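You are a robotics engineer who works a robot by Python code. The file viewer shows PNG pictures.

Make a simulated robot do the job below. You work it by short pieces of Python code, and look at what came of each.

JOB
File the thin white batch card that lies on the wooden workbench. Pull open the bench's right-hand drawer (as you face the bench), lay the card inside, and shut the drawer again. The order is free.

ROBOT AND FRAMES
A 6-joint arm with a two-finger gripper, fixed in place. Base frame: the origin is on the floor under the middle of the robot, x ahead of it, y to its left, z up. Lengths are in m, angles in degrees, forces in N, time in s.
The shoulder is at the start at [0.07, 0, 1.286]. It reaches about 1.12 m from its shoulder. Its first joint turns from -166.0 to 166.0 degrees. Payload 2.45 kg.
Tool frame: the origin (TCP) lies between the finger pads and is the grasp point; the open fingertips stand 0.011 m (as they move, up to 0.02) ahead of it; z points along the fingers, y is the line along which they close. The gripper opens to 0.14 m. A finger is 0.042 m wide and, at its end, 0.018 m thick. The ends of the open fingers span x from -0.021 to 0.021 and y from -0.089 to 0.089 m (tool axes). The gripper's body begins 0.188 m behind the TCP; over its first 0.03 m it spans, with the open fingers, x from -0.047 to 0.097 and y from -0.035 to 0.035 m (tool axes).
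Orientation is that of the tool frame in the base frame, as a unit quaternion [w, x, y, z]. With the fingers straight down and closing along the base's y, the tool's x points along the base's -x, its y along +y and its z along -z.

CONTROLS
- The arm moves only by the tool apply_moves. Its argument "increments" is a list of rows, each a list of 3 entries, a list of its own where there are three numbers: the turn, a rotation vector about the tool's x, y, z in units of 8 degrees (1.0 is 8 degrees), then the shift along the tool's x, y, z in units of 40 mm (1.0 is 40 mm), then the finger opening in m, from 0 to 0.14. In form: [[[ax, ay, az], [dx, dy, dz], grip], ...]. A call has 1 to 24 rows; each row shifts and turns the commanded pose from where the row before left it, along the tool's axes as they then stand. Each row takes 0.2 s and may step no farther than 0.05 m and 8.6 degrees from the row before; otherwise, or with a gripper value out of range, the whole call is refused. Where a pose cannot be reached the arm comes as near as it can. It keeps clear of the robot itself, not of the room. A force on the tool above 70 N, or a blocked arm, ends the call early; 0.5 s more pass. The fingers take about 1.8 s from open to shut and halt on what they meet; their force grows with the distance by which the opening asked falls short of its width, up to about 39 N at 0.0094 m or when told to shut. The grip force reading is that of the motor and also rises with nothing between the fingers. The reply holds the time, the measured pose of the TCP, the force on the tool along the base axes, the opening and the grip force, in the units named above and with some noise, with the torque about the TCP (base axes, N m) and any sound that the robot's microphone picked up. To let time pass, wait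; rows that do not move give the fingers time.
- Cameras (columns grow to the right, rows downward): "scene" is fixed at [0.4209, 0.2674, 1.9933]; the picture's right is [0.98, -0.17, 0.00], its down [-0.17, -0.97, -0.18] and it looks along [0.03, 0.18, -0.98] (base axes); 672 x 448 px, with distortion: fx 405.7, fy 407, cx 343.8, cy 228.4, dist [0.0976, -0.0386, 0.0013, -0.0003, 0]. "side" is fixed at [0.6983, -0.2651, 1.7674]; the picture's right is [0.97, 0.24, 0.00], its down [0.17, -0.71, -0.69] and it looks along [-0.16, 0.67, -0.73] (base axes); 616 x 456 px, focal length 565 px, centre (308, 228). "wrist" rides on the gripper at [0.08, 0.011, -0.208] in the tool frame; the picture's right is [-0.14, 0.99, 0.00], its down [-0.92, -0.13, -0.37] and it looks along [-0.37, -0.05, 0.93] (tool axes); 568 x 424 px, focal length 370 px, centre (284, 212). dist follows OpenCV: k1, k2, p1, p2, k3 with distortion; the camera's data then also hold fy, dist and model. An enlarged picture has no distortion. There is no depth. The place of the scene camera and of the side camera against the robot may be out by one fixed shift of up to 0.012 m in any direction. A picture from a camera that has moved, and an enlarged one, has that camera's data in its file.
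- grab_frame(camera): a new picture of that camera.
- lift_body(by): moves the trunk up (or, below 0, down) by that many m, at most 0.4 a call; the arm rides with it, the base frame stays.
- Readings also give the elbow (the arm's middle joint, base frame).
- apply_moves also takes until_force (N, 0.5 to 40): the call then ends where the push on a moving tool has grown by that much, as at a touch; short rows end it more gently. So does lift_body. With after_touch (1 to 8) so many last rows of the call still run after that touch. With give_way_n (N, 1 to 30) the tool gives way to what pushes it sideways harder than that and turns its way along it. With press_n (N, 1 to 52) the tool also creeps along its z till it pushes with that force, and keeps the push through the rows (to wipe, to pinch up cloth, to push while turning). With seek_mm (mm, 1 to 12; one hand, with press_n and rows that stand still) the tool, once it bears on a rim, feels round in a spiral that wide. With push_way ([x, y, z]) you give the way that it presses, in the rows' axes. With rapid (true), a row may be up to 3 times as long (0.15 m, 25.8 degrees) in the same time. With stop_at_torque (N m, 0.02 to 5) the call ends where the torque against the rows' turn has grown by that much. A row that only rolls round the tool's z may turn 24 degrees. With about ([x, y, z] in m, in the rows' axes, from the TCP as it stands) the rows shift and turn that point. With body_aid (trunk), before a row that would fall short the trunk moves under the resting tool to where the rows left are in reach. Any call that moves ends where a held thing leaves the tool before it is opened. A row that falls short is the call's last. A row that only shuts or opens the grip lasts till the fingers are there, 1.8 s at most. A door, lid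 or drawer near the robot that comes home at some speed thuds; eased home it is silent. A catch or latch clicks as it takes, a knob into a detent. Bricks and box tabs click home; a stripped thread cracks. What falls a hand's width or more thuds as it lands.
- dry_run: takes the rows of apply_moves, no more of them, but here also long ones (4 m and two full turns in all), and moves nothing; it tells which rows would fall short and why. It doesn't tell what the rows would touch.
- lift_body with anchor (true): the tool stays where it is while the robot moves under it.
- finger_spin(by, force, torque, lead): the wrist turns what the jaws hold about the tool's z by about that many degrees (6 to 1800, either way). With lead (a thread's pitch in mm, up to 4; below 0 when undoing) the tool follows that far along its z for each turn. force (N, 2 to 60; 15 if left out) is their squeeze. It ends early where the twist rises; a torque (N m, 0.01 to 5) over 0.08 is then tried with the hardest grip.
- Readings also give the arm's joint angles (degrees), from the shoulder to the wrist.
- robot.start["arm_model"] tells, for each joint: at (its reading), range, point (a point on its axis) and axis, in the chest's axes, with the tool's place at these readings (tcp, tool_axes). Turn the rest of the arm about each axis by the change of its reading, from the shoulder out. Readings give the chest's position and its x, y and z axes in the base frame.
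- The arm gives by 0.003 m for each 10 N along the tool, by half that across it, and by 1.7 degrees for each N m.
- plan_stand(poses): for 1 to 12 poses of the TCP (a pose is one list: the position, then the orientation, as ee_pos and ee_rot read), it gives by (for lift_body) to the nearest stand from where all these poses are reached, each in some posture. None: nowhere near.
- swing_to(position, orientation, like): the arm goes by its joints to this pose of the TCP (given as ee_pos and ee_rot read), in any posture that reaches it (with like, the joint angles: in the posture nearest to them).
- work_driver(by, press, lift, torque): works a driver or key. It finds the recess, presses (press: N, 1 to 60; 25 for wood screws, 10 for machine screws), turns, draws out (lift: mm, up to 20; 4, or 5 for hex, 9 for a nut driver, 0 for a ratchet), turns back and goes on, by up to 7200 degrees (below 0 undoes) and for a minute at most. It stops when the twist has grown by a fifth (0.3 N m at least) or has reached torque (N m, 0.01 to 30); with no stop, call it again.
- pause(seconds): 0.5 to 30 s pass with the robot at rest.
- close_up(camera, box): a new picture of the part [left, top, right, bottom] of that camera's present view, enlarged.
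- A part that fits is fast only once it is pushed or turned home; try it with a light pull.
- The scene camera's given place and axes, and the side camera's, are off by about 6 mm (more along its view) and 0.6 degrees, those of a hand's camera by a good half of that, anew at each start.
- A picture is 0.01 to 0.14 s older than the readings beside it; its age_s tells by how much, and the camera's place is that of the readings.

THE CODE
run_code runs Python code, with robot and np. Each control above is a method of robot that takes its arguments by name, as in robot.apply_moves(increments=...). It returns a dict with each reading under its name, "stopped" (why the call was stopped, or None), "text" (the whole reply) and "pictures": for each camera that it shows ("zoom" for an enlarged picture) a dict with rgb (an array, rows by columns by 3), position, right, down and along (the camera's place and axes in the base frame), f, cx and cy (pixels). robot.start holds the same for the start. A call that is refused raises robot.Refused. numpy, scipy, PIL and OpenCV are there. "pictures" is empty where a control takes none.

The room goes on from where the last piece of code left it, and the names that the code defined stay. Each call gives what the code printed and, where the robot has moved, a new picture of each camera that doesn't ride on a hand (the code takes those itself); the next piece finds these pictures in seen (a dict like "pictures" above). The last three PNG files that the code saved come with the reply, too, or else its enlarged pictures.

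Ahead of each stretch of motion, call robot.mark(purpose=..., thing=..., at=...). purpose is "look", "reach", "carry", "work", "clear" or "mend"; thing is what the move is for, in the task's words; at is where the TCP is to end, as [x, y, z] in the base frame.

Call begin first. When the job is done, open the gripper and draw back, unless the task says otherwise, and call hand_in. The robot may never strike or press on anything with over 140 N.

Request:
begin()

```text
The code runs in /workdir/runs/start0.
time_s: 0.0
ee_pos: [0.1391, 0.5658, 1.1904]
ee_rot: [0.0, 0.0, 1.0, 0.0]
contact_force: [-0.4, -0.1, 0.2]
ft_torque: [0.0, -0.01, -0.02]
gripper_width: 0.1403
grasp_force: 0.1
joint angles: [-83.0, 24.6, 0.0, 92.3, 0.0, 63.1, 83.0]
elbow: [0.0946, 0.2084, 1.6465]
trunk travel left (down, up): [-0.096, 0.134]
chest position: [0.0399, -0.0002, 1.2862]
chest axes: [[1.0, -0.0002, 0.0], [0.0002, 1.0, 0.0], [0.0, 0.0, 1.0]]
at 0 s; pictures: scene, side
```

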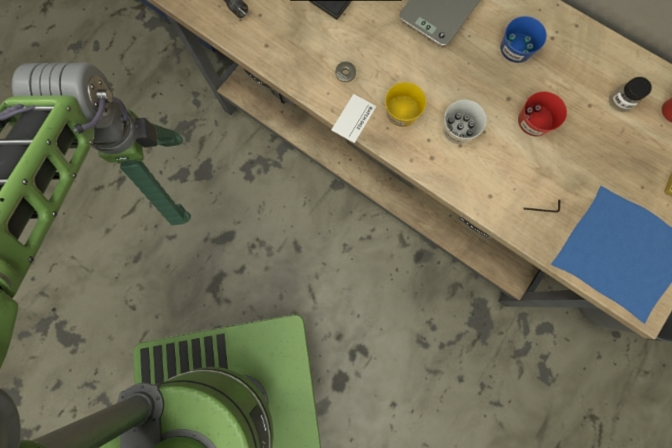

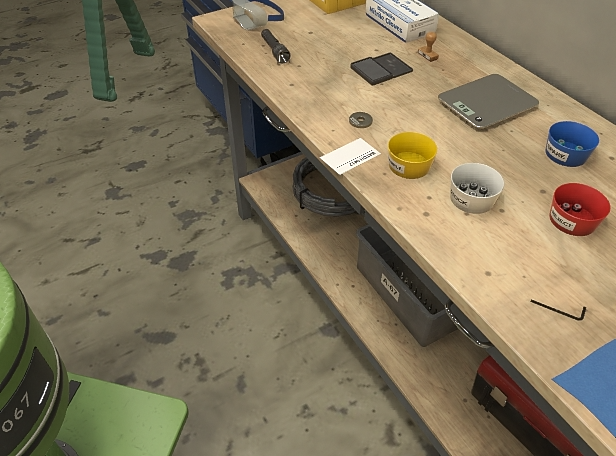

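```python
from PIL import Image
print(robot.start.keys())
print(robot.start['arm_model'])
for k,v in robot.start['pictures'].items():
    print(k,{a:b for a,b in v.items() if a!='rgb'})
def save(p,n): Image.fromarray(np.asarray(p['rgb']).astype(np.uint8)).save(n)
z1=robot.close_up(camera='scene',box=[300,80,420,160]); save(z1['pictures']['zoom'],'a.png')
z2=robot.close_up(camera='side',box=[290,115,410,205]); save(z2['pictures']['zoom'],'b.png')
w0=robot.grab_frame(camera='wrist'); save(w0['pictures']['wrist'],'c.png')
for z in (z1,z2): print({a:b for a,b in z['pictures']['zoom'].items() if a!='rgb'}, z['pictures']['zoom']['rgb'].shape)
print({a:b for a,b in w0['pictures']['wrist'].items() if a!='rgb'})
```

```text
dict_keys(['stopped', 'text', 'time_s', 'ee_pos', 'ee_rot', 'contact_force', 'ft_torque', 'gripper_width', 'grasp_force', 'joint angles', 'elbow', 'trunk travel left (down, up)', 'chest position', 'chest axes', 'pictures', 'arm_model'])
{'at': [-82.97, 24.58, 0.0, 92.31, 0.0, 63.1, 82.99], 'range': [[-164.0, 164.0], [-84.0, 118.0], [0.0, 0.0], [2.0, 147.0], [-164.0, 164.0], [-115.0, 115.0], [-172.0, 172.0]], 'point': [[0.03, 0.0, -0.175], [0.03, 0.0, 0.0], [0.0364, 0.0515, 0.1135], [0.0556, 0.2079, 0.3616], [0.0713, 0.3347, 0.3417], [0.0997, 0.5658, 0.2236], [0.0997, 0.5658, 0.1536]], 'axis': [[0.0, 0.0, -1.0], [-0.9925, 0.1223, 0.0], [0.0, 0.0, 0.0], [-0.9925, 0.1223, 0.0], [0.1091, 0.8851, -0.4524], [-0.9925, 0.1223, -0.0001], [0.0001, 0.0001, -1.0]], 'slides': [False, False, False, False, False, False, False], 'tcp': [0.0998, 0.5658, -0.0964], 'tool_axes': [[-1.0, 0.0002, -0.0001], [0.0002, 1.0, 0.0001], [0.0001, 0.0001, -1.0]]}
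scene {'position': array([0.4209, 0.2674, 1.9933]), 'right': array([ 0.985 , -0.1728,  0.    ]), 'down': array([-0.1699, -0.968 , -0.1848]), 'along': array([ 0.0319,  0.182 , -0.9828]), 'f': 405.7, 'cx': 343.8, 'cy': 228.4, 'fy': 407.0, 'dist': array([ 0.0976, -0.0386,  0.0013, -0.0003,  0.    ]), 'model': 'radial', 'age_s': 0.043}
wrist {'position': array([0.0608, 0.575 , 1.3971]), 'right': array([0.1393, 0.9902, 0.0028]), 'down': array([ 0.9204, -0.1305,  0.3687]), 'along': array([ 0.3654, -0.0488, -0.9296]), 'f': 370.1, 'cx': 284.0, 'cy': 212.0, 'age_s': 0.025}
side {'position': array([ 0.6983, -0.2651,  1.7674]), 'right': array([0.9709, 0.2396, 0.    ]), 'down': array([ 0.1742, -0.7059, -0.6866]), 'along': array([-0.1645,  0.6666, -0.727 ]), 'f': 565.2, 'cx': 308.0, 'cy': 228.0, 'age_s': 0.033}
{'position': array([0.4209, 0.2674, 1.9933]), 'right': array([ 0.985 , -0.1728,  0.    ]), 'down': array([-0.1699, -0.968 , -0.1848]), 'along': array([ 0.0319,  0.182 , -0.9828]), 'f': 2283.4, 'cx': 245.5, 'cy': 826.7, 'age_s': 0.043} (448, 672, 3)
{'position': array([ 0.6983, -0.2651,  1.7674]), 'right': array([0.9709, 0.2396, 0.    ]), 'down': array([ 0.1742, -0.7059, -0.6866]), 'along': array([-0.1645,  0.6666, -0.727 ]), 'f': 2863.7, 'cx': 95.2, 'cy': 572.5, 'age_s': 0.033} (456, 616, 3)
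{'position': array([0.0608, 0.575 , 1.3971]), 'right': array([0.1393, 0.9902, 0.0028]), 'down': array([ 0.9204, -0.1305,  0.3687]), 'along': array([ 0.3654, -0.0488, -0.9296]), 'f': 370.1, 'cx': 284.0, 'cy': 212.0, 'age_s': 0.025}
at 0 s; pictures: a.png, b.png, c.png
```

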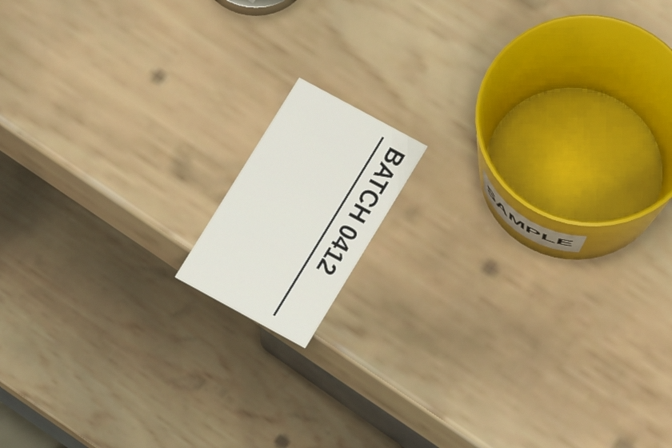

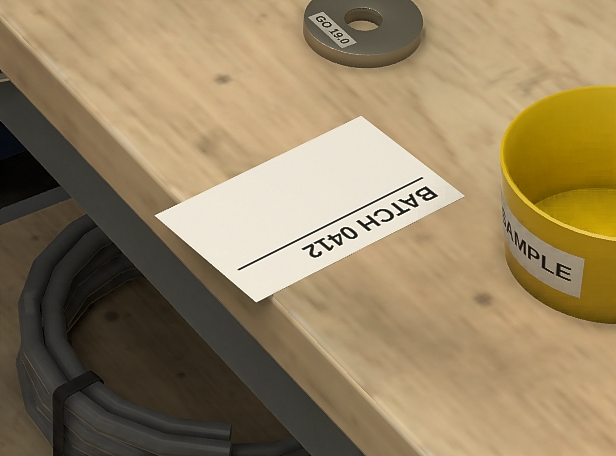

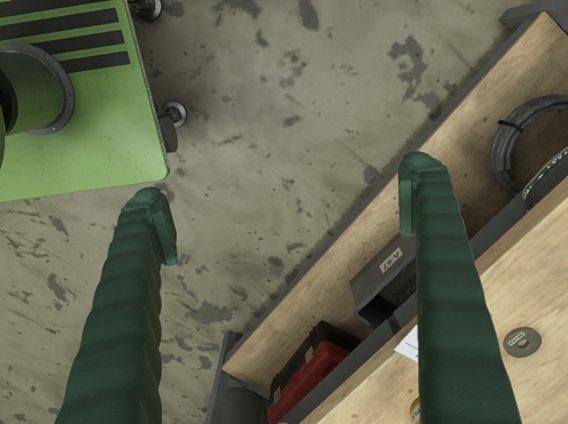

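```python
import cv2
np.set_printoptions(precision=4,suppress=True)
def ray(p,u,v):
    if 'dist' in p and p.get('dist') is not None:
        K=np.array([[p['f'],0,p['cx']],[0,p.get('fy',p['f']),p['cy']],[0,0,1.]])
        x,y=cv2.undistortPoints(np.array([[[u,v]]],float),K,np.array(p['dist'],float))[0,0]
    else:
        x=(u-p['cx'])/p['f']; y=(v-p['cy'])/p.get('fy',p['f'])
    d=np.array(p['right'])*x+np.array(p['down'])*y+np.array(p['along'])
    return np.array(p['position'],float), d/np.linalg.norm(d)
def tri(*rs):
    A=np.zeros((3,3));b=np.zeros(3)
    for o,d in rs:
        M=np.eye(3)-np.outer(d,d);A+=M;b+=M@o
    X=np.linalg.solve(A,b)
    return X,[float(np.linalg.norm(np.cross(X-o,d))) for o,d in rs]
def onz(p,u,v,z):
    o,d=ray(p,u,v); return o+d*(z-o[2])/d[2]
def proj(p,X):
    q=np.array(X)-p['position']; x=q@p['right']/(q@p['along']); y=q@p['down']/(q@p['along'])
    if 'dist' in p:
        k1,k2,p1,p2,k3=p['dist']; r2=x*x+y*y; s=1+k1*r2+k2*r2*r2
        x,y=x*s+2*p1*x*y+p2*(r2+2*x*x), y*s+p1*(r2+2*y*y)+2*p2*x*y
    return np.array([p['cx']+p['f']*x,p['cy']+p.get('fy',p['f'])*y])
Z1=z1['pictures']['zoom'];Z2=z2['pictures']['zoom'];W0=w0['pictures']['wrist']
c1=[(299.5,78),(427,146),(305,348),(175.5,276.5)]
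c2=[(361,116),(464.5,196),(257,302),(155,215)]
C=[]
for a,b in zip(c1,c2):
    X,e=tri(ray(Z1,*a),ray(Z2,*b));print(X,e);C.append(X)
C=np.array(C)
print([np.linalg.norm(C[i]-C[(i+1)%4]) for i in range(4)])
z3=robot.close_up(camera='scene',box=[420,190,540,270]); Z3=z3['pictures']['zoom'];save(Z3,'a.png')
z4=robot.close_up(camera='side',box=[410,280,530,370]); Z4=z4['pictures']['zoom'];save(Z4,'b.png')
z5=robot.close_up(camera='wrist',box=[268,124,568,424]); Z5=z5['pictures']['zoom'];save(Z5,'c.png')
```

```text
[0.5538 0.8532 0.9044] [0.002083646340165234, 0.002083646340165014]
[0.612  0.8049 0.904 ] [0.002319216802633275, 0.0023192168026334122]
[0.5312 0.7081 0.9029] [0.0028842349625478507, 0.0028842349625479036]
[0.4726 0.7571 0.9033] [0.002402026691836345, 0.00240202669183636]
[np.float64(0.07562477871536728), np.float64(0.12609281596558977), np.float64(0.07633246160447897), np.float64(0.1258560379409645)]
at 0 s; pictures: a.png, b.png, c.png
```

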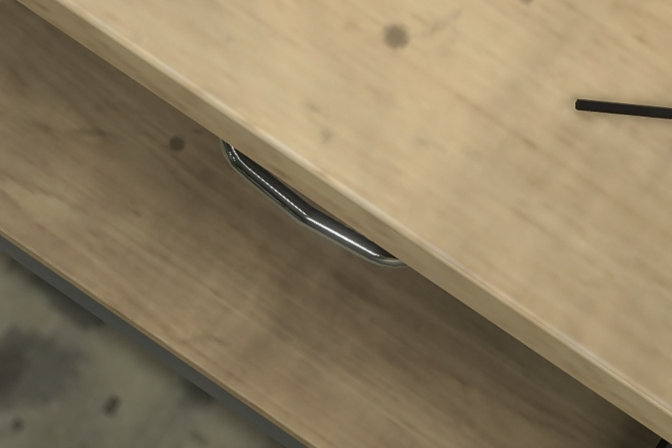

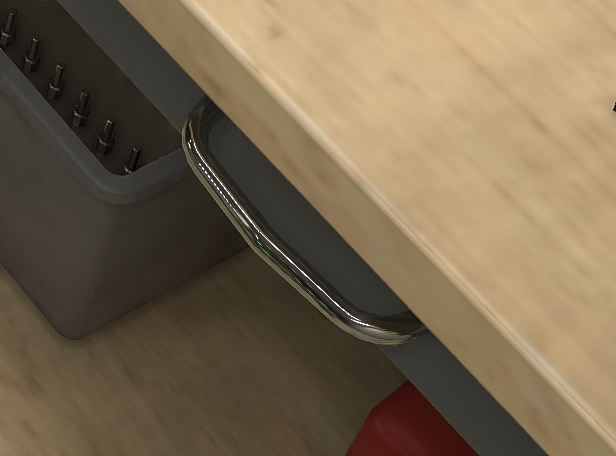

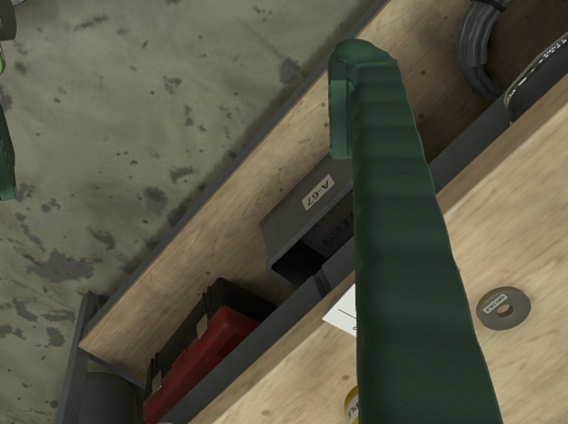

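```python
print('handle mid',tri(ray(Z3,305,219),ray(Z4,257,241)))
print('card corner wrist', tri(ray(Z5,322,318),ray(Z1,305,348)), tri(ray(Z5,322,318),ray(Z2,257,302)), onz(Z5,322,318,0.9))
z6=robot.close_up(camera='side',box=[200,60,420,225]); Z6=z6['pictures']['zoom'];save(Z6,'a.png')
z7=robot.close_up(camera='side',box=[320,170,616,456]); Z7=z7['pictures']['zoom'];save(Z7,'b.png')
z8=robot.close_up(camera='scene',box=[320,100,672,350]); Z8=z8['pictures']['zoom'];save(Z8,'c.png')
```

```text
handle mid (array([0.8393, 0.42  , 0.8072]), [0.0032597008722597344, 0.0032597008722598363])
card corner wrist (array([0.5275, 0.7017, 0.9047]), [0.004164942488521873, 0.004164942488521815]) (array([0.5319, 0.7019, 0.9038]), [0.005371275844912427, 0.0053712758449123675]) [0.5297 0.6986 0.9   ]
at 0 s; pictures: a.png, b.png, c.png
```

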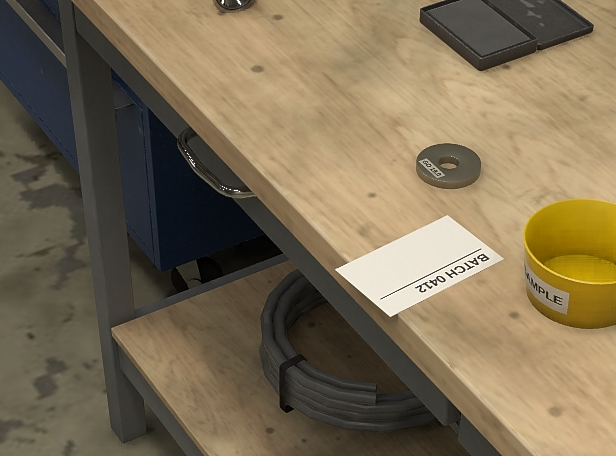

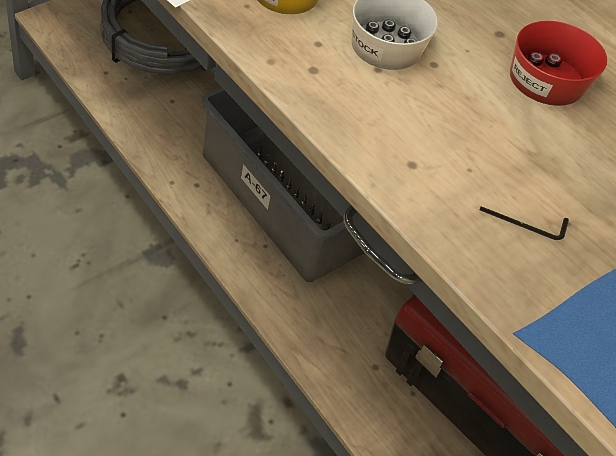

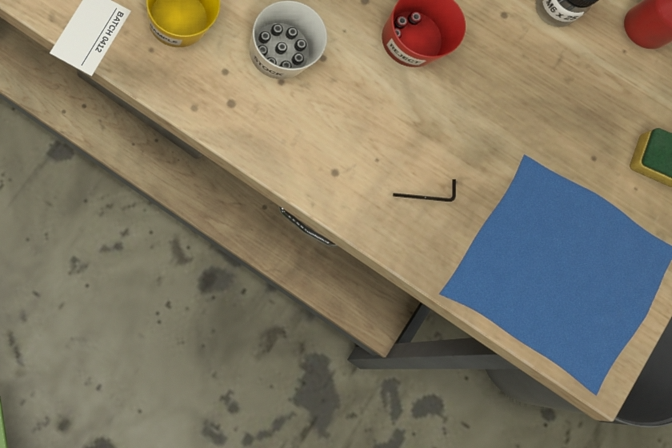

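```python
zt=0.903
pts=[(Z1,0,120),(Z1,190,254),(Z1,460,441),(Z3,53,0),(Z3,350,204),(Z3,672,422),(Z2,0,26),(Z2,165,206),(Z2,400,456),(Z4,186,0),(Z4,380,205),(Z4,616,456)]
E=np.array([onz(p,u,v,zt) for p,u,v in pts]);print(E)
for S in (E[:6],E[6:]):
    m=S.mean(0);U,s,Vt=np.linalg.svd(S-m);t=Vt[0]*np.sign(Vt[0][0]);print(m,t,np.degrees(np.arctan2(t[1],t[0])),s)
m=E.mean(0);U,s,Vt=np.linalg.svd(E-m);t=Vt[0]*np.sign(Vt[0][0]); n=np.array([-t[1],t[0],0]); O=m.copy();O[2]=0
def B(X): X=np.array(X)-O; return np.array([X@t,X@n,X[2]])
print(t,n,O)
print([B(e) for e in E])
print('card',[B(c) for c in C])
print('card scene',[B(onz(Z1,*c,zt)) for c in c1])
print('card side',[B(onz(Z2,*c,zt)) for c in c2])
print('handle',B(tri(ray(Z3,305,219),ray(Z4,257,241))[0]))
print('robot',B([0,0,0]),B([0.07,0,1.286]),B(robot.start['ee_pos']))
def onv(p,u,v,vv):
    o,d=ray(p,u,v); return o+d*(vv-(o-O)@n)/(d@n)
print('underside',[B(onv(Z4,u,v,0)) for u,v in [(122,0),(300,197),(548,456)]],[B(onv(Z2,u,v,0)) for u,v in [(0,70),(350,456)]])
print('shelf corner',B(tri(ray(Z5,80,347),ray(Z8,385,356))[0]))
print('bench corner',B(onz(Z8,613,419,zt)), B(onz(robot.start['pictures']['side'],192,17,zt)))
for vv in (0.02,0.03,0.04):
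    print(vv,'front bottom',[B(onv(Z4,u,v,vv)) for u,v in [(60,0),(180,135),(478,456)]], B(onv(Z7,215,82,vv)))
```

```text
[[0.3957 0.8566 0.903 ]
 [0.4798 0.7669 0.903 ]
 [0.5964 0.6447 0.903 ]
 [0.7053 0.5353 0.903 ]
 [0.8257 0.4101 0.903 ]
 [0.952  0.2805 0.903 ]
 [0.3647 0.8856 0.903 ]
 [0.4777 0.7665 0.903 ]
 [0.6139 0.6262 0.903 ]
 [0.7951 0.457  0.903 ]
 [0.87   0.3794 0.903 ]
 [0.95   0.2958 0.903 ]]
[0.6591 0.5823 0.903 ] [ 0.6955 -0.7186 -0.    ] -45.935361110335016 [0.6762 0.0024 0.    ]
[0.6786 0.5684 0.903 ] [ 0.708  -0.7062  0.    ] -44.92770016470444 [0.7298 0.007  0.    ]
[ 0.7024 -0.7117  0.    ] [0.7117 0.7024 0.    ] [0.6688 0.5754 0.    ]
[array([-0.392 ,  0.0031,  0.903 ]), array([-0.2691, -0.0001,  0.903 ]), array([-0.1002, -0.0029,  0.903 ]), array([ 0.0541, -0.0022,  0.903 ]), array([ 0.2278, -0.0045,  0.903 ]), array([ 0.4088, -0.0056,  0.903 ]), array([-0.4344,  0.0014,  0.903 ]), array([-0.2703, -0.0018,  0.903 ]), array([-0.0748, -0.0034,  0.903 ]), array([0.1729, 0.0067, 0.903 ]), array([0.2808, 0.0055, 0.903 ]), array([0.3965, 0.0038, 0.903 ])]
card [array([-0.2786,  0.1133,  0.9044]), array([-0.2033,  0.1208,  0.904 ]), array([-0.1911, -0.0047,  0.9029]), array([-0.2671, -0.012 ,  0.9033])]
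card scene [array([-0.2796,  0.1119,  0.903 ]), array([-0.2043,  0.1189,  0.903 ]), array([-0.1921, -0.0076,  0.903 ]), array([-0.268 , -0.0143,  0.903 ])]
card side [array([-0.2799,  0.1167,  0.903 ]), array([-0.204 ,  0.1241,  0.903 ]), array([-0.1906, -0.0018,  0.903 ]), array([-0.2671, -0.0093,  0.903 ])]
handle [0.2303 0.0122 0.8072]
robot [-0.0603 -0.8802  0.    ] [-0.0111 -0.8304  1.286 ] [-0.3653 -0.3838  1.1904]
underside [array([0.1486, 0.    , 0.8807]), array([ 0.2526, -0.    ,  0.8766]), array([0.3781, 0.    , 0.8782])] [array([-0.4332,  0.    ,  0.8769]), array([-0.1141,  0.    ,  0.8683])]
shelf corner [0.6226 0.0583 0.2494]
bench corner [ 0.7201 -0.0003  0.903 ] [-1.0858  0.0065  0.903 ]
0.02 front bottom [array([0.1002, 0.02  , 0.8146]), array([0.1782, 0.02  , 0.8117]), array([0.347 , 0.02  , 0.8122])] [-0.1104  0.02    0.8073]
0.03 front bottom [array([0.0914, 0.03  , 0.7985]), array([0.1707, 0.03  , 0.7955]), array([0.3424, 0.03  , 0.796 ])] [-0.1227  0.03    0.791 ]
0.04 front bottom [array([0.0826, 0.04  , 0.7823]), array([0.1632, 0.04  , 0.7793]), array([0.3378, 0.04  , 0.7798])] [-0.1351  0.04    0.7747]
at 0 s; pictures: none, as the robot has not moved
```

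```python
z9=robot.close_up(camera='side',box=[60,20,180,110]); Z9=z9['pictures']['zoom'];save(Z9,'a.png')
z10=robot.close_up(camera='scene',box=[80,110,260,230]); Z10=z10['pictures']['zoom'];save(Z10,'b.png')
Z11=robot.close_up(camera='wrist',box=[90,175,220,275])['pictures']['zoom']
Z12=robot.close_up(camera='wrist',box=[360,140,490,240])['pictures']['zoom']
Image.fromarray(np.hstack([Z11['rgb'],Z12['rgb']]).astype(np.uint8)).save('c.png')
```

```text
at 0 s; pictures: a.png, b.png, c.png
```

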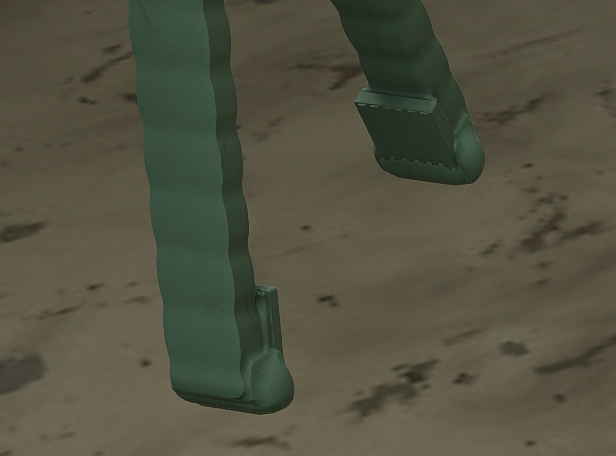

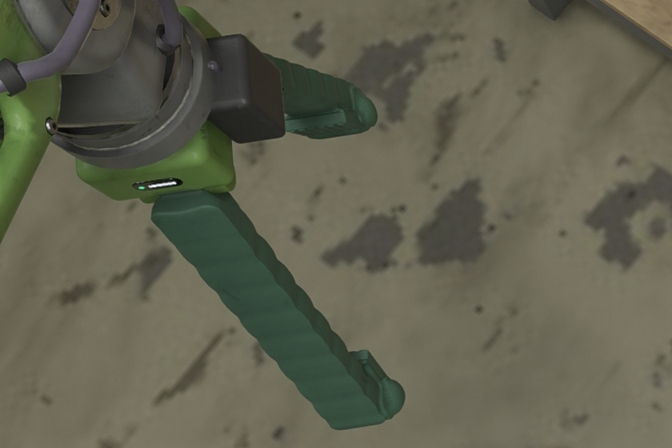

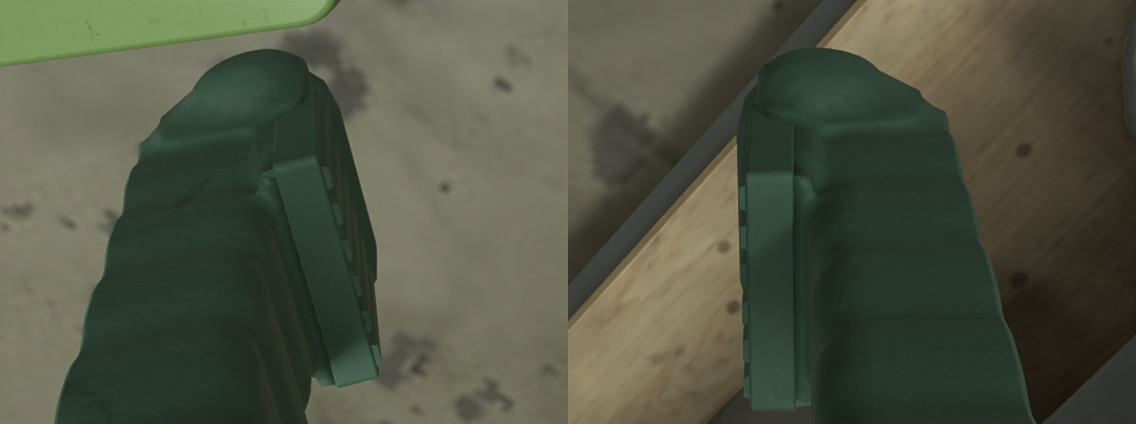

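```python
from scipy.spatial.transform import Rotation as Rot, Slerp
from scipy.optimize import least_squares
def Wd(b): return O+t*b[0]+n*b[1]+np.array([0,0,b[2]])
def rect(p,u0,u1,v0,v1,z,res=0.001):
    us=np.arange(u0,u1,res);vs=np.arange(v1,v0,-res)
    UU,VV=np.meshgrid(us,vs);X=O+UU[...,None]*t+VV[...,None]*n+np.array([0,0,z])
    q=X-p['position'];d=q@p['along']
    mx=(p['cx']+p['f']*(q@p['right'])/d).astype(np.float32);my=(p['cy']+p['f']*(q@p['down'])/d).astype(np.float32)
    im=cv2.remap(np.asarray(p['rgb']).astype(np.uint8),mx-0.5,my-0.5,cv2.INTER_LINEAR)
    h,w=p['rgb'].shape[:2]
    return im,(mx>2)&(mx<w-2)&(my>2)&(my<h-2)
def mosaic(cam,boxes):
    out=None
    for b in boxes:
        p=robot.close_up(camera=cam,box=b)['pictures']['zoom']
        im,mk=rect(p,-0.7,0.7,-0.1,0.6,zt)
        if out is None: out=np.zeros_like(im)
        out[mk]=im[mk]
    return out
Ms=mosaic('scene',[[200,0,410,140],[390,0,600,140],[300,100,510,240],[460,100,670,240],[460,200,670,340]])
Md=mosaic('side',[[220,40,430,195],[400,60,610,215],[300,150,510,305],[406,170,616,325],[406,301,616,456]])
Image.fromarray(np.vstack([Ms,Md])).save('a.png')
def Rb(tilt,yaw=0):
    a=np.radians(tilt); nn=Rot.from_euler('z',yaw,degrees=True).apply(n)
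    z=nn*np.cos(a)+np.array([0,0,-np.sin(a)]); y=nn*np.sin(a)+np.array([0,0,np.cos(a)])
    return Rot.from_matrix(np.column_stack([np.cross(y,z),y,z]))
def Q(R): q=R.as_quat(); return [float(q[3]),float(q[0]),float(q[1]),float(q[2])]
def RQ(q): return Rot.from_quat([q[1],q[2],q[3],q[0]])
for name,b,tl in [('handle0',[0.23,0.01,0.81],0),('handle15',[0.23,0.01,0.81],15),('open0',[0.23,-0.25,0.81],0),('open15',[0.23,-0.25,0.81],15),('card',[-0.23,-0.02,0.903],0),('cardback',[-0.23,-0.15,0.95],0),('place',[0.1,-0.14,0.82],50)]:
    print(name,robot.plan_stand(poses=[list(map(float,Wd(b)))+Q(Rb(tl))])['text'])
```

```text
handle0 by: 0.0
handle15 by: 0.0
open0 by: 0.0
open15 by: 0.0
card by: 0.0
cardback by: 0.0
place by: 0.0
at 0 s; pictures: scene, side, a.png
```

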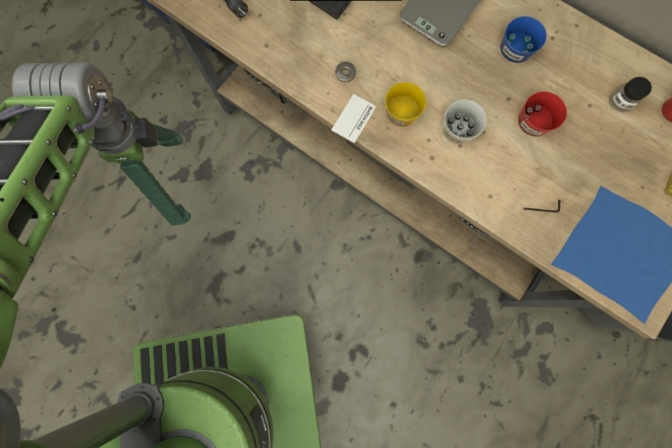

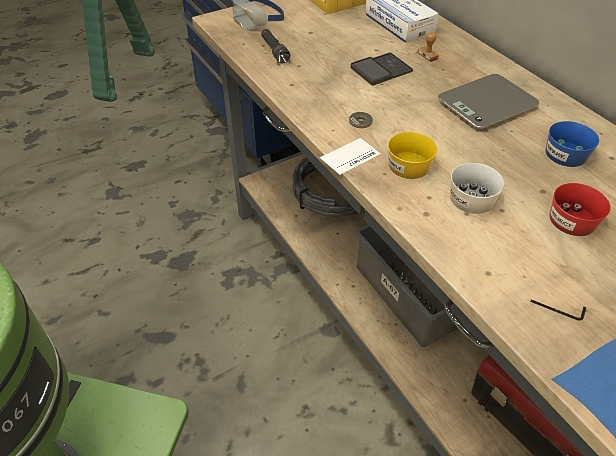

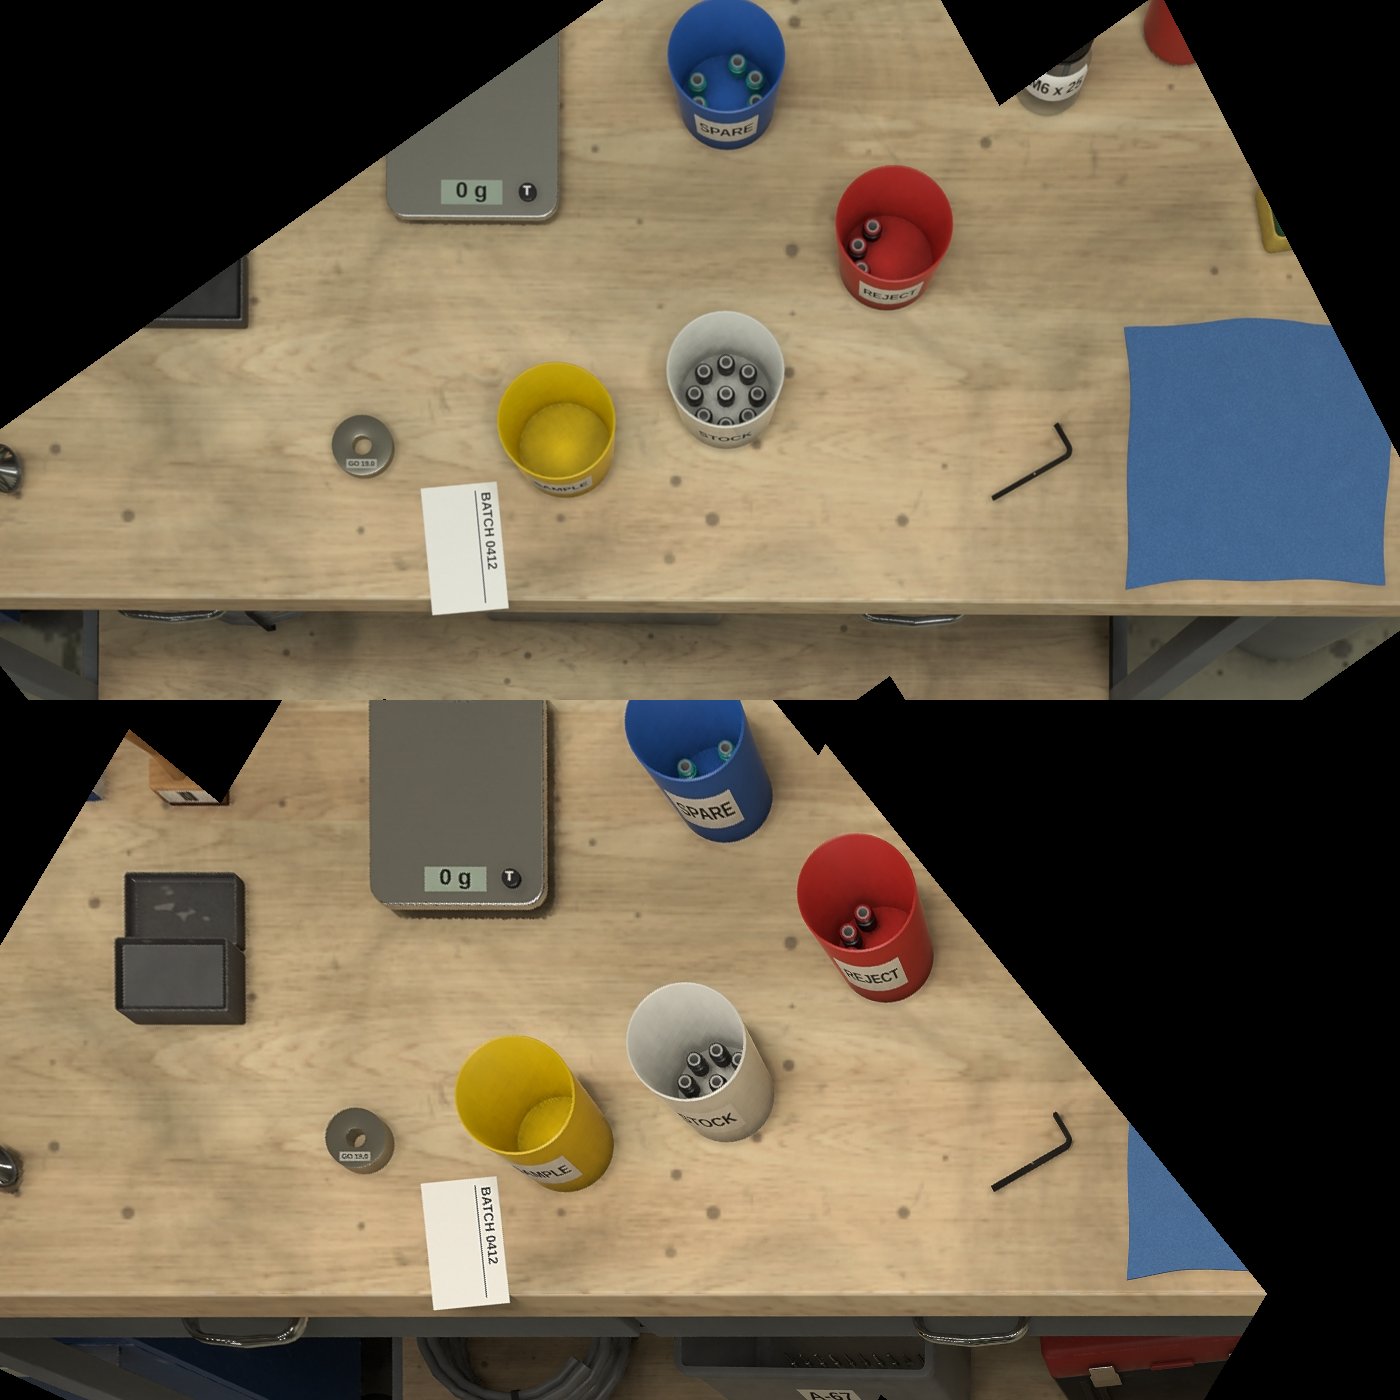

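```python
AM=robot.start['arm_model']; CH=np.array(robot.start['chest position'])
JI=[0,1,3,4,5,6]
def fk(q,ch=None,full=False):
    ch=CH if ch is None else ch
    R=np.eye(3);p=np.zeros(3);pts=[]
    for i in JI:
        a=np.array(AM['axis'][i]);a/=np.linalg.norm(a);c=np.array(AM['point'][i])
        pts.append(R@c+p+ch)
        Ri=Rot.from_rotvec(a*np.radians(q[i]-AM['at'][i])).as_matrix()
        p=p+R@(c-Ri@c);R=R@Ri
    P=R@np.array(AM['tcp'])+p+ch; RR=Rot.from_matrix(R@np.array(AM['tool_axes']).T)
    return (P,RR,pts) if full else (P,RR)
def ik(P,R,q0,ch=None):
    def f(x):
        q=np.zeros(7);q[JI]=x;p,r=fk(q,ch)
        return np.r_[(p-P)*5,(r*R.inv()).as_rotvec(),(x-np.array(q0)[JI])*1e-6]
    s=least_squares(f,np.array(q0,float)[JI],method='lm');q=np.zeros(7);q[JI]=s.x
    return q,np.linalg.norm(s.fun[:6])
q0=np.array(robot.start['joint angles'])
P0=np.array(robot.start['ee_pos']);R0=RQ(robot.start['ee_rot'])
def trace(keys,q,N=8):
    for (Pa,Ra),(Pb,Rb_) in zip(keys[:-1],keys[1:]):
        sl=Slerp([0,1],Rot.concatenate([Ra,Rb_]))
        for k,s in enumerate(np.linspace(0,1,3*N+1)[1:]):
            q,e=ik(Pa+(Pb-Pa)*s,sl(s),q)
            if k%3==2: print(np.round(q[JI]),round(e,4))
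        print('--')
    return q
keys=[(P0,R0),(Wd([0.23,-0.1,0.83]),Rb(15)),(Wd([0.23,0.015,0.805]),Rb(15)),(Wd([0.23,-0.22,0.805]),Rb(15)),(Wd([0.23,-0.29,0.83]),Rb(15)),(Wd([-0.23,-0.1,0.95]),Rb(25)),(Wd([-0.23,-0.02,0.903]),Rb(0)),(Wd([-0.2,-0.15,0.96]),Rb(0)),(Wd([0.1,-0.16,0.85]),Rb(45))]
trace(keys,q0,6)
```

```text
[-73.  19. 113.  -3.  36.  82.] 0.0
[-61.  21. 127.   0.   7.  73.] 0.0
[-47.  32. 132. -17. -23.  85.] 0.0
[-33.  48. 128. -22. -47.  83.] 0.0
[-22.  66. 115. -27. -64.  85.] 0.0
[-15.  84.  92. -30. -71.  92.] 0.0
--
[-16.  85.  89. -30. -69.  93.] 0.0
[-17.  86.  85. -29. -67.  95.] 0.0
[-18.  87.  81. -29. -64.  96.] 0.0
[-19.  88.  77. -28. -62.  97.] 0.0
[-20.  90.  72. -28. -59.  99.] 0.0
[-20.  92.  67. -28. -56. 100.] 0.0
--
[-19.  90.  76. -29. -62.  97.] 0.0
[-17.  88.  83. -29. -67.  95.] 0.0
[-15.  87.  89. -30. -72.  92.] 0.0
[-12.  86.  95. -32. -76.  89.] 0.0
[ -9.  86. 100. -35. -80.  86.] 0.0
[ -6.  86. 104. -37. -83.  83.] 0.0
--
[ -5.  86. 106. -38. -84.  82.] 0.0
[ -4.  85. 108. -39. -85.  81.] 0.0
[ -2.  85. 110. -40. -86.  80.] 0.0
[ -1.  85. 111. -42. -87.  79.] 0.0
[  0.  84. 113. -43. -87.  78.] 0.0
[  2.  84. 114. -44. -88.  77.] 0.0
--
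[-13.  81. 121. -30. -92.  79.] 0.0
[-28.  77. 125. -15. -92.  84.] 0.0
[-43.  72. 125.  -2. -87.  89.] 0.0
[-55.  67. 123.  10. -77.  92.] 0.0
[-64.  63. 117.  19. -67.  90.] 0.0
[-71.  61. 109.  29. -56.  84.] 0.0
--
[-71.  65. 106.  28. -61.  85.] 0.0
[-71.  69. 102.  27. -65.  86.] 0.0
[-70.  73.  98.  27. -70.  86.] 0.0
[-70.  77.  93.  26. -73.  86.] 0.0
[-69.  82.  88.  25. -76.  86.] 0.0
[-69.  87.  81.  25. -79.  85.] 0.0
--
[-69.  85.  87.  25. -82.  86.] 0.0
[-70.  83.  92.  25. -85.  88.] 0.0
[-70.  81.  97.  26. -88.  89.] 0.0
[-71.  79. 102.  26. -91.  90.] 0.0
[-72.  78. 106.  27. -93.  92.] 0.0
[-72.  76. 111.  28. -96.  93.] 0.0
--
[-66.  73. 116.  21. -91.  93.] 0.0
[-58.  70. 120.  13. -84.  92.] 0.0
[-50.  67. 122.   6. -76.  91.] 0.0
[-43.  64. 121.  -2. -65.  90.] 0.0
[-36.  62. 119.  -8. -53.  90.] 0.0
[-31.  61. 114. -16. -40.  92.] 0.0
--
at 0 s; pictures: none, as the robot has not moved
```

```python
last=robot.start
def cur(): return np.array(last['ee_pos']),RQ(last['ee_rot'])
def rows_from(poses,P,R):
    rows=[]
    for Pn,Rn,g in poses:
        rv=(R.inv()*Rn).as_rotvec(degrees=True)/8; d=R.inv().apply(Pn-P)/0.04
        rows.append([[float(x) for x in rv],[float(x) for x in d],float(g)]);P,R=Pn,Rn
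    return rows
def ease(N,a=0.25):
    s=(np.arange(N)+0.5)/N; w=np.minimum(1,np.minimum(s,1-s)/a); return np.cumsum(w)/w.sum()
def mx(rows): return max(np.linalg.norm(r[0])*8 for r in rows),max(np.linalg.norm(r[1])*0.04 for r in rows)
def show(r):
    P=np.array(r['ee_pos']);M=RQ(r['ee_rot']).as_matrix();z=M[:,2];F=np.array(r['contact_force'])
    print('B',B(P),'tilt %.1f yaw %.1f roll %.1f'%(np.degrees(np.arcsin(-z[2])),np.degrees(np.arctan2(-z@t,z@n)),np.degrees(np.arcsin(M[2,0]))),'F(u,v,z)',np.round([F@t,F@n,F[2]],1),'T',r['ft_torque'],'w',r['gripper_width'],'gf',r['grasp_force'],'stop',r['stopped'],'q',r['joint angles'],'chest',r['chest position'])
qa,e=ik(Wd([0.23,-0.09,0.82]),Rb(12),np.array([-15,84,0,92,-30,-71,92.]));print(qa,e)
poses=[]
for s in ease(24,0.15):
    p,r=fk(q0+(qa-q0)*s);poses.append((p,r,0.14+(0.05-0.14)*s));print(B(p))
rows=rows_from(poses,*cur());print(mx(rows))
print(robot.dry_run(increments=rows)['text'])
print([B(x) for x in fk(qa,full=True)[2]])
```

```text
[-15.2118  87.3199   0.      87.6549 -30.03   -73.6386  92.5704] 5.287233682014509e-10
[-0.3635 -0.3765  1.1856]
[-0.3584 -0.3552  1.1736]
[-0.3481 -0.3203  1.154 ]
[-0.3301 -0.2734  1.1273]
[-0.3077 -0.2277  1.1008]
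[-0.2817 -0.1853  1.0752]
[-0.2529 -0.1466  1.0505]
[-0.2216 -0.1118  1.0269]
[-0.1884 -0.0812  1.0041]
[-0.1538 -0.055   0.9824]
[-0.1184 -0.0334  0.9617]
[-0.0825 -0.0164  0.942 ]
[-0.0467 -0.004   0.9234]
[-0.0113  0.0038  0.9061]
[0.0233 0.0071 0.89  ]
[0.0569 0.006  0.8752]
[0.0892 0.0006 0.862 ]
[ 0.12   -0.0088  0.8503]
[ 0.149  -0.0222  0.8403]
[ 0.1763 -0.0394  0.832 ]
[ 0.201  -0.0595  0.8256]
[ 0.2175 -0.0758  0.8221]
[ 0.2269 -0.0864  0.8205]
[ 0.23 -0.09  0.82]
(np.float64(4.715699739861151), np.float64(0.05735028019463012))
every row is in reach
[array([-0.0111, -0.8306,  1.1112]), array([-0.0111, -0.8306,  1.2862]), array([ 0.1939, -0.467 ,  1.2656]), array([ 0.2188, -0.4229,  1.1466]), array([ 0.2299, -0.403 ,  0.8866]), array([ 0.2299, -0.3345,  0.872 ])]
at 0 s; pictures: scene, side
```

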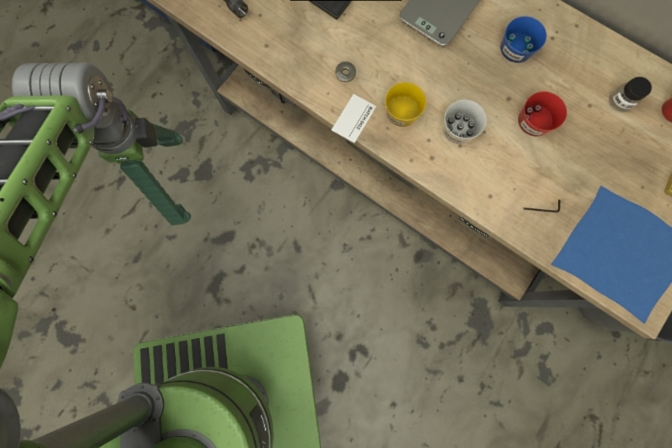

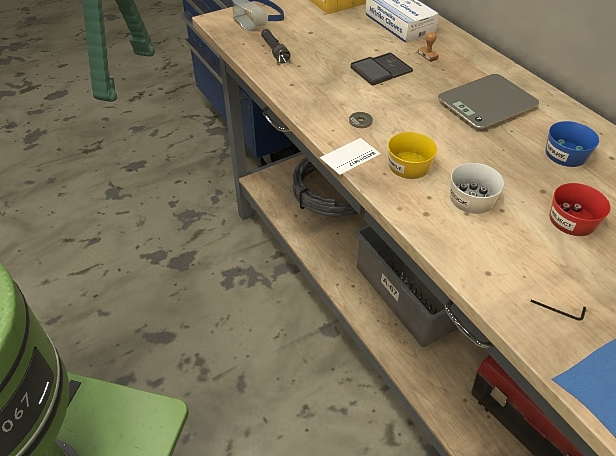

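```python
def line(Pa,Ra,ga,Pb,Rb_,gb,N,a=0.2):
    sl=Slerp([0,1],Rot.concatenate([Ra,Rb_]))
    return [(Pa+(Pb-Pa)*s,sl(min(s,1)),ga+(gb-ga)*s) for s in ease(N,a)]
poses=line(P0,R0,0.14,Wd([0.23,-0.09,0.825]),Rb(12),0.05,22,0.18)
q=q0.copy()
for p,r,g in poses:
    q,e=ik(p,r,q);print(B(p),np.round(q[JI]),'wrist',fk(q,full=True)[2][4])
rows=rows_from(poses,*cur());print(mx(rows))
print(robot.dry_run(increments=rows)['text'])
```

```text
[-0.3611 -0.3817  1.1878] [-83.  24.  93.  -0.  62.  83.] wrist [0.1422 0.5614 1.5078]
[-0.3486 -0.3755  1.1802] [-82.  23.  96.  -1.  59.  83.] wrist [0.1517 0.5483 1.4999]
[-0.3278 -0.3653  1.1674] [-80.  22. 101.  -1.  53.  83.] wrist [0.1672 0.5265 1.4862]
[-0.2986 -0.3509  1.1495] [-77.  20. 107.  -3.  44.  82.] wrist [0.1884 0.4964 1.4656]
[-0.2656 -0.3346  1.1292] [-73.  19. 113.  -4.  35.  82.] wrist [0.2118 0.463  1.4406]
[-0.2326 -0.3183  1.109 ] [-69.  19. 119.  -4.  25.  81.] wrist [0.2346 0.4304 1.4137]
[-0.1996 -0.302   1.0887] [-65.  19. 123.  -4.  15.  79.] wrist [0.2568 0.3988 1.3851]
[-0.1666 -0.2857  1.0685] [-60.  21. 127.   2.   5.  72.] wrist [0.2786 0.3683 1.3547]
[-0.1336 -0.2695  1.0482] [-56.  24. 130. -22.  -5.  94.] wrist [0.3001 0.3391 1.3226]
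[-0.1006 -0.2532  1.028 ] [-51.  28. 132. -17. -15.  86.] wrist [0.3214 0.3113 1.289 ]
[-0.0676 -0.2369  1.0077] [-46.  33. 133. -17. -25.  84.] wrist [0.3426 0.2849 1.2539]
[-0.0346 -0.2206  0.9874] [-42.  38. 132. -18. -35.  83.] wrist [0.3637 0.2602 1.2174]
[-0.0017 -0.2043  0.9672] [-37.  44. 131. -20. -43.  82.] wrist [0.3848 0.2372 1.1797]
[ 0.0313 -0.188   0.9469] [-33.  50. 128. -22. -51.  82.] wrist [0.4062 0.216  1.1409]
[ 0.0643 -0.1717  0.9267] [-29.  56. 124. -24. -57.  82.] wrist [0.4278 0.1966 1.1011]
[ 0.0973 -0.1555  0.9064] [-25.  62. 119. -25. -62.  83.] wrist [0.4497 0.1791 1.0604]
[ 0.1303 -0.1392  0.8862] [-22.  68. 113. -27. -66.  85.] wrist [0.4722 0.1636 1.0191]
[ 0.1633 -0.1229  0.8659] [-19.  74. 106. -28. -70.  87.] wrist [0.4951 0.15   0.9772]
[ 0.1925 -0.1085  0.848 ] [-17.  80.  99. -29. -72.  89.] wrist [0.5159 0.1397 0.9398]
[ 0.2133 -0.0982  0.8352] [-16.  83.  93. -30. -73.  91.] wrist [0.5311 0.1332 0.913 ]
[ 0.2258 -0.0921  0.8276] [-15.  86.  90. -30. -74.  92.] wrist [0.5404 0.1297 0.8969]
[ 0.23  -0.09   0.825] [-15.  87.  88. -30. -74.  93.] wrist [0.5435 0.1286 0.8916]
(np.float64(4.899226583918755), np.float64(0.042003262507034005))
would fall short: row 9, 10, 11, 12, 13, 14, 15, 16, 17, 18, 19, 20, 21 (row 9: the arm can't take that pose from this posture; short by 0.026 m and 3.0 degrees; another posture of the arm reaches the last pose; with body_aid the robot looks for a place from which the rows are in reach)
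at 0 s; pictures: scene, side
```

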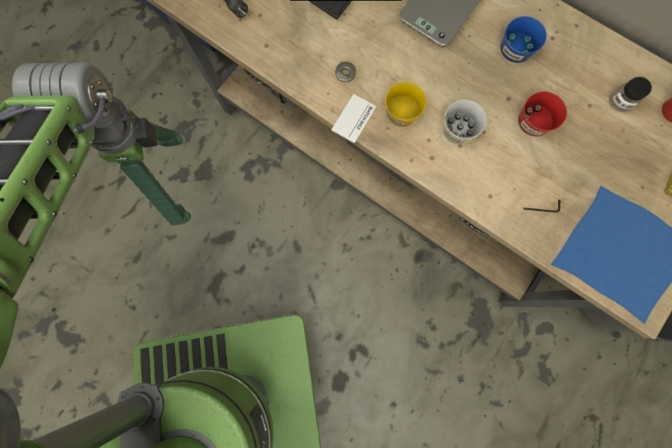

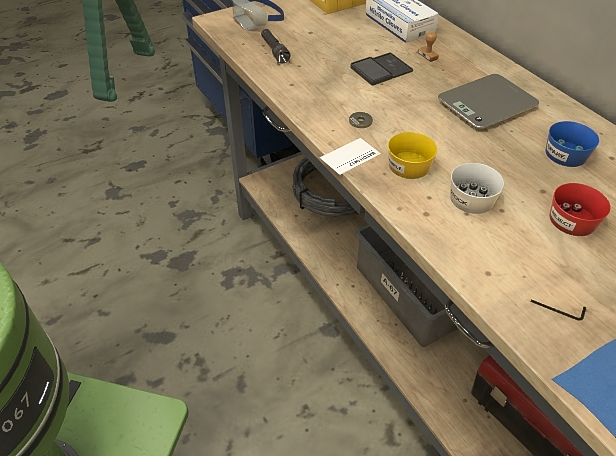

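```python
Pt=Wd([0.23,-0.09,0.825])
qa,e=ik(Pt,Rb(12),qa)
poses=[];q=q0.copy()
for s in ease(22,0.18):
    qq=q0+(qa-q0)*s; Pn=P0+(Pt-P0)*s
    def f(x):
        z=qq.copy();z[[0,1,3]]=x;return fk(z)[0]-Pn
    x=least_squares(f,q[[0,1,3]]).x; q=qq.copy();q[[0,1,3]]=x
    poses.append((Pn,fk(q)[1],0.14+(0.05-0.14)*s));print(np.round(q[JI]),fk(q,full=True)[2][4])
rows=rows_from(poses,*cur());print(mx(rows))
print(robot.dry_run(increments=rows)['text'])
```

```text
[-83.  24.  93.  -0.  62.  83.] [0.142  0.5619 1.5078]
[-82.  23.  96.  -1.  59.  83.] [0.1512 0.5513 1.5   ]
[-80.  22. 100.  -2.  54.  84.] [0.1665 0.5338 1.4866]
[-77.  21. 105.  -3.  48.  84.] [0.1876 0.5095 1.4671]
[-74.  21. 110.  -5.  40.  85.] [0.2115 0.4828 1.4441]
[-70.  21. 114.  -7.  33.  85.] [0.2355 0.4568 1.4202]
[-66.  21. 118.  -8.  25.  86.] [0.2596 0.4316 1.3954]
[-62.  23. 120. -10.  17.  86.] [0.284  0.4069 1.3698]
[-58.  25. 123. -12.  10.  87.] [0.3085 0.3826 1.3433]
[-54.  28. 124. -13.   2.  87.] [0.333  0.3585 1.3159]
[-49.  31. 125. -15.  -5.  88.] [0.3572 0.3344 1.2874]
[-45.  35. 125. -17. -13.  88.] [0.381  0.3101 1.2573]
[-41.  39. 125. -18. -20.  89.] [0.4041 0.2857 1.2255]
[-36.  44. 123. -20. -28.  89.] [0.4261 0.2612 1.1913]
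[-32.  49. 121. -22. -36.  90.] [0.4471 0.2368 1.1544]
[-28.  55. 118. -23. -43.  90.] [0.4669 0.2128 1.1139]
[-25.  62. 114. -25. -51.  91.] [0.4857 0.1896 1.0691]
[-21.  69. 108. -27. -58.  91.] [0.504  0.1676 1.0188]
[-18.  76. 101. -28. -65.  92.] [0.5203 0.1494 0.9684]
[-17.  81.  95. -29. -70.  92.] [0.5327 0.1375 0.9278]
[-16.  85.  90. -30. -73.  92.] [0.5407 0.1308 0.901 ]
[-15.  87.  88. -30. -74.  93.] [0.5435 0.1286 0.8916]
(np.float64(6.651041627929024), np.float64(0.04200326250703402))
every row is in reach
at 0 s; pictures: scene, side
```

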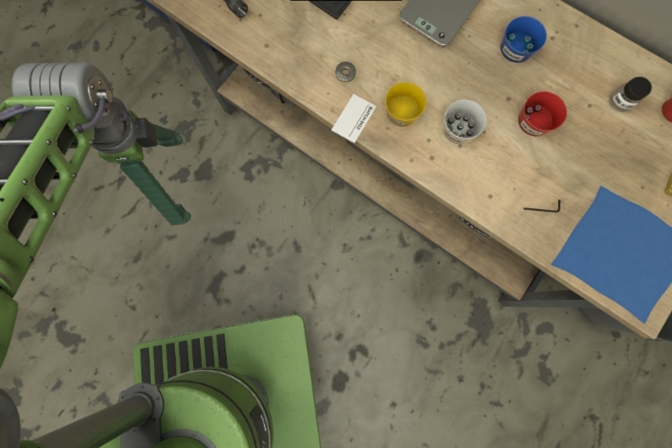

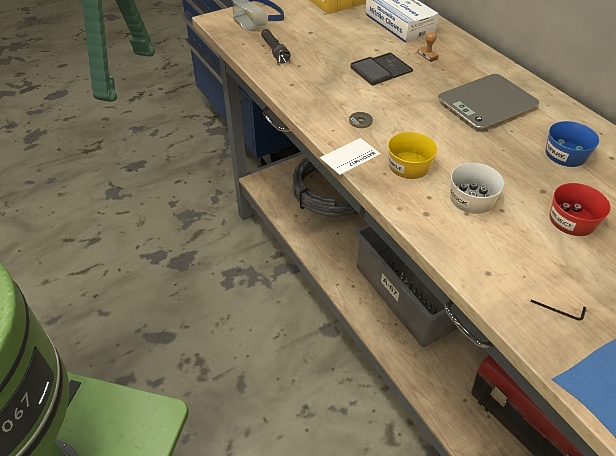

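```python
L=lambda p:[float(x) for x in p]
robot.mark(purpose='reach',thing='right-hand drawer handle',at=L(Pt))
last=robot.apply_moves(increments=rows);print(last['text']);show(last)
W1=robot.grab_frame(camera='wrist')['pictures']['wrist'];save(W1,'a.png')
print(proj(W1,Wd([0.23,0.012,0.807])))
```

```text
time_s: 4.9
ee_pos: [0.7686, 0.3456, 0.8259]
ee_rot: [0.243, 0.299, 0.716, 0.582]
contact_force: [0.3, 0.3, -0.1]
ft_torque: [0.01, -0.01, -0.02]
gripper_width: 0.05
grasp_force: 0.0
joint angles: [-14.8, 86.8, 0.0, 88.1, -30.5, -73.8, 92.7]
elbow: [0.4775, 0.108, 1.2699]
joints allow a turn about the tool's z of: [80.0, -260.0]
trunk travel left (down, up): [-0.096, 0.134]
chest position: [0.0398, 0.0002, 1.2863]
chest axes: [[1.0, -0.0001, 0.0001], [0.0001, 1.0, -0.0004], [-0.0001, 0.0004, 1.0]]
B [ 0.2336 -0.0904  0.8259] tilt 11.8 yaw 0.0 roll 0.0 F(u,v,z) [-0.   0.4 -0.1] T [0.01, -0.01, -0.02] w 0.05 gf 0.0 stop None q [-14.8, 86.8, 0.0, 88.1, -30.5, -73.8, 92.7] chest [0.0398, 0.0002, 1.2863]
[288.2786 160.0114]
at 5 s; pictures: scene, side, a.png
```

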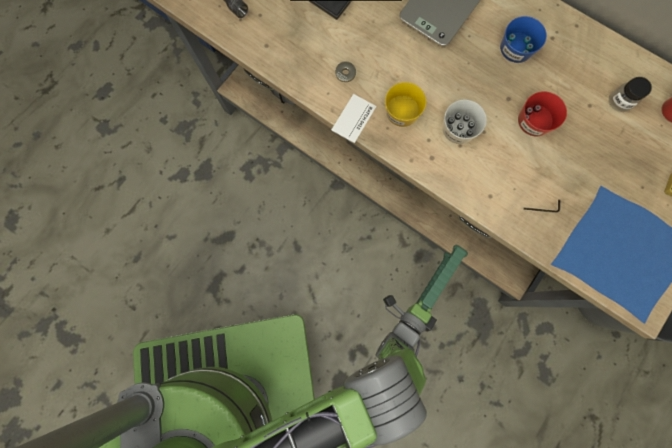

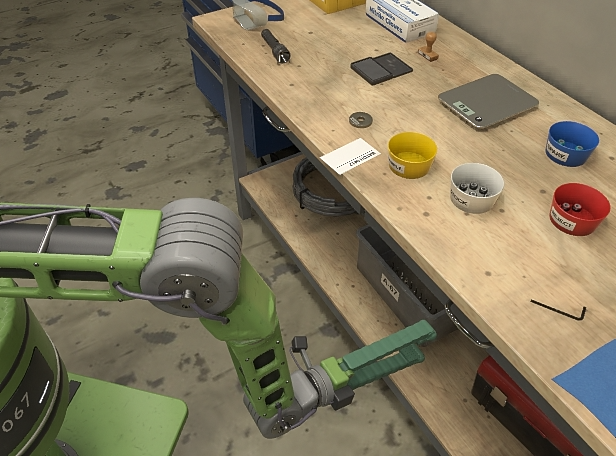

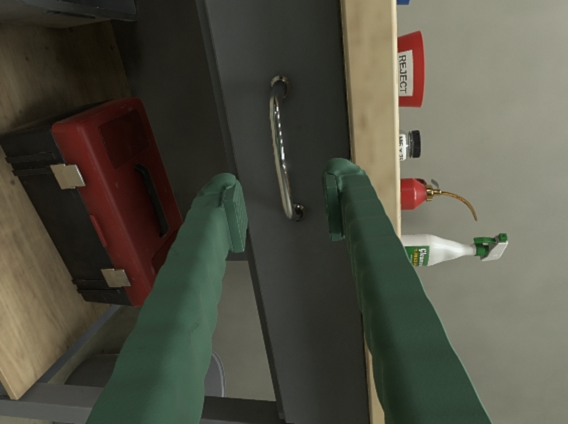

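```python
r=robot.close_up(camera='wrist',box=[190,60,430,240]);Z13=r['pictures']['zoom'];save(Z13,'a.png');print(r['text']);print(B(Z13['position']))
def up(p): return np.rot90(np.asarray(p['rgb']).astype(np.uint8),1)
```

```text
2.36 times; it has an f, cx and cy of its own
[ 0.1545 -0.2918  0.8777]
at 5 s; pictures: a.png
```

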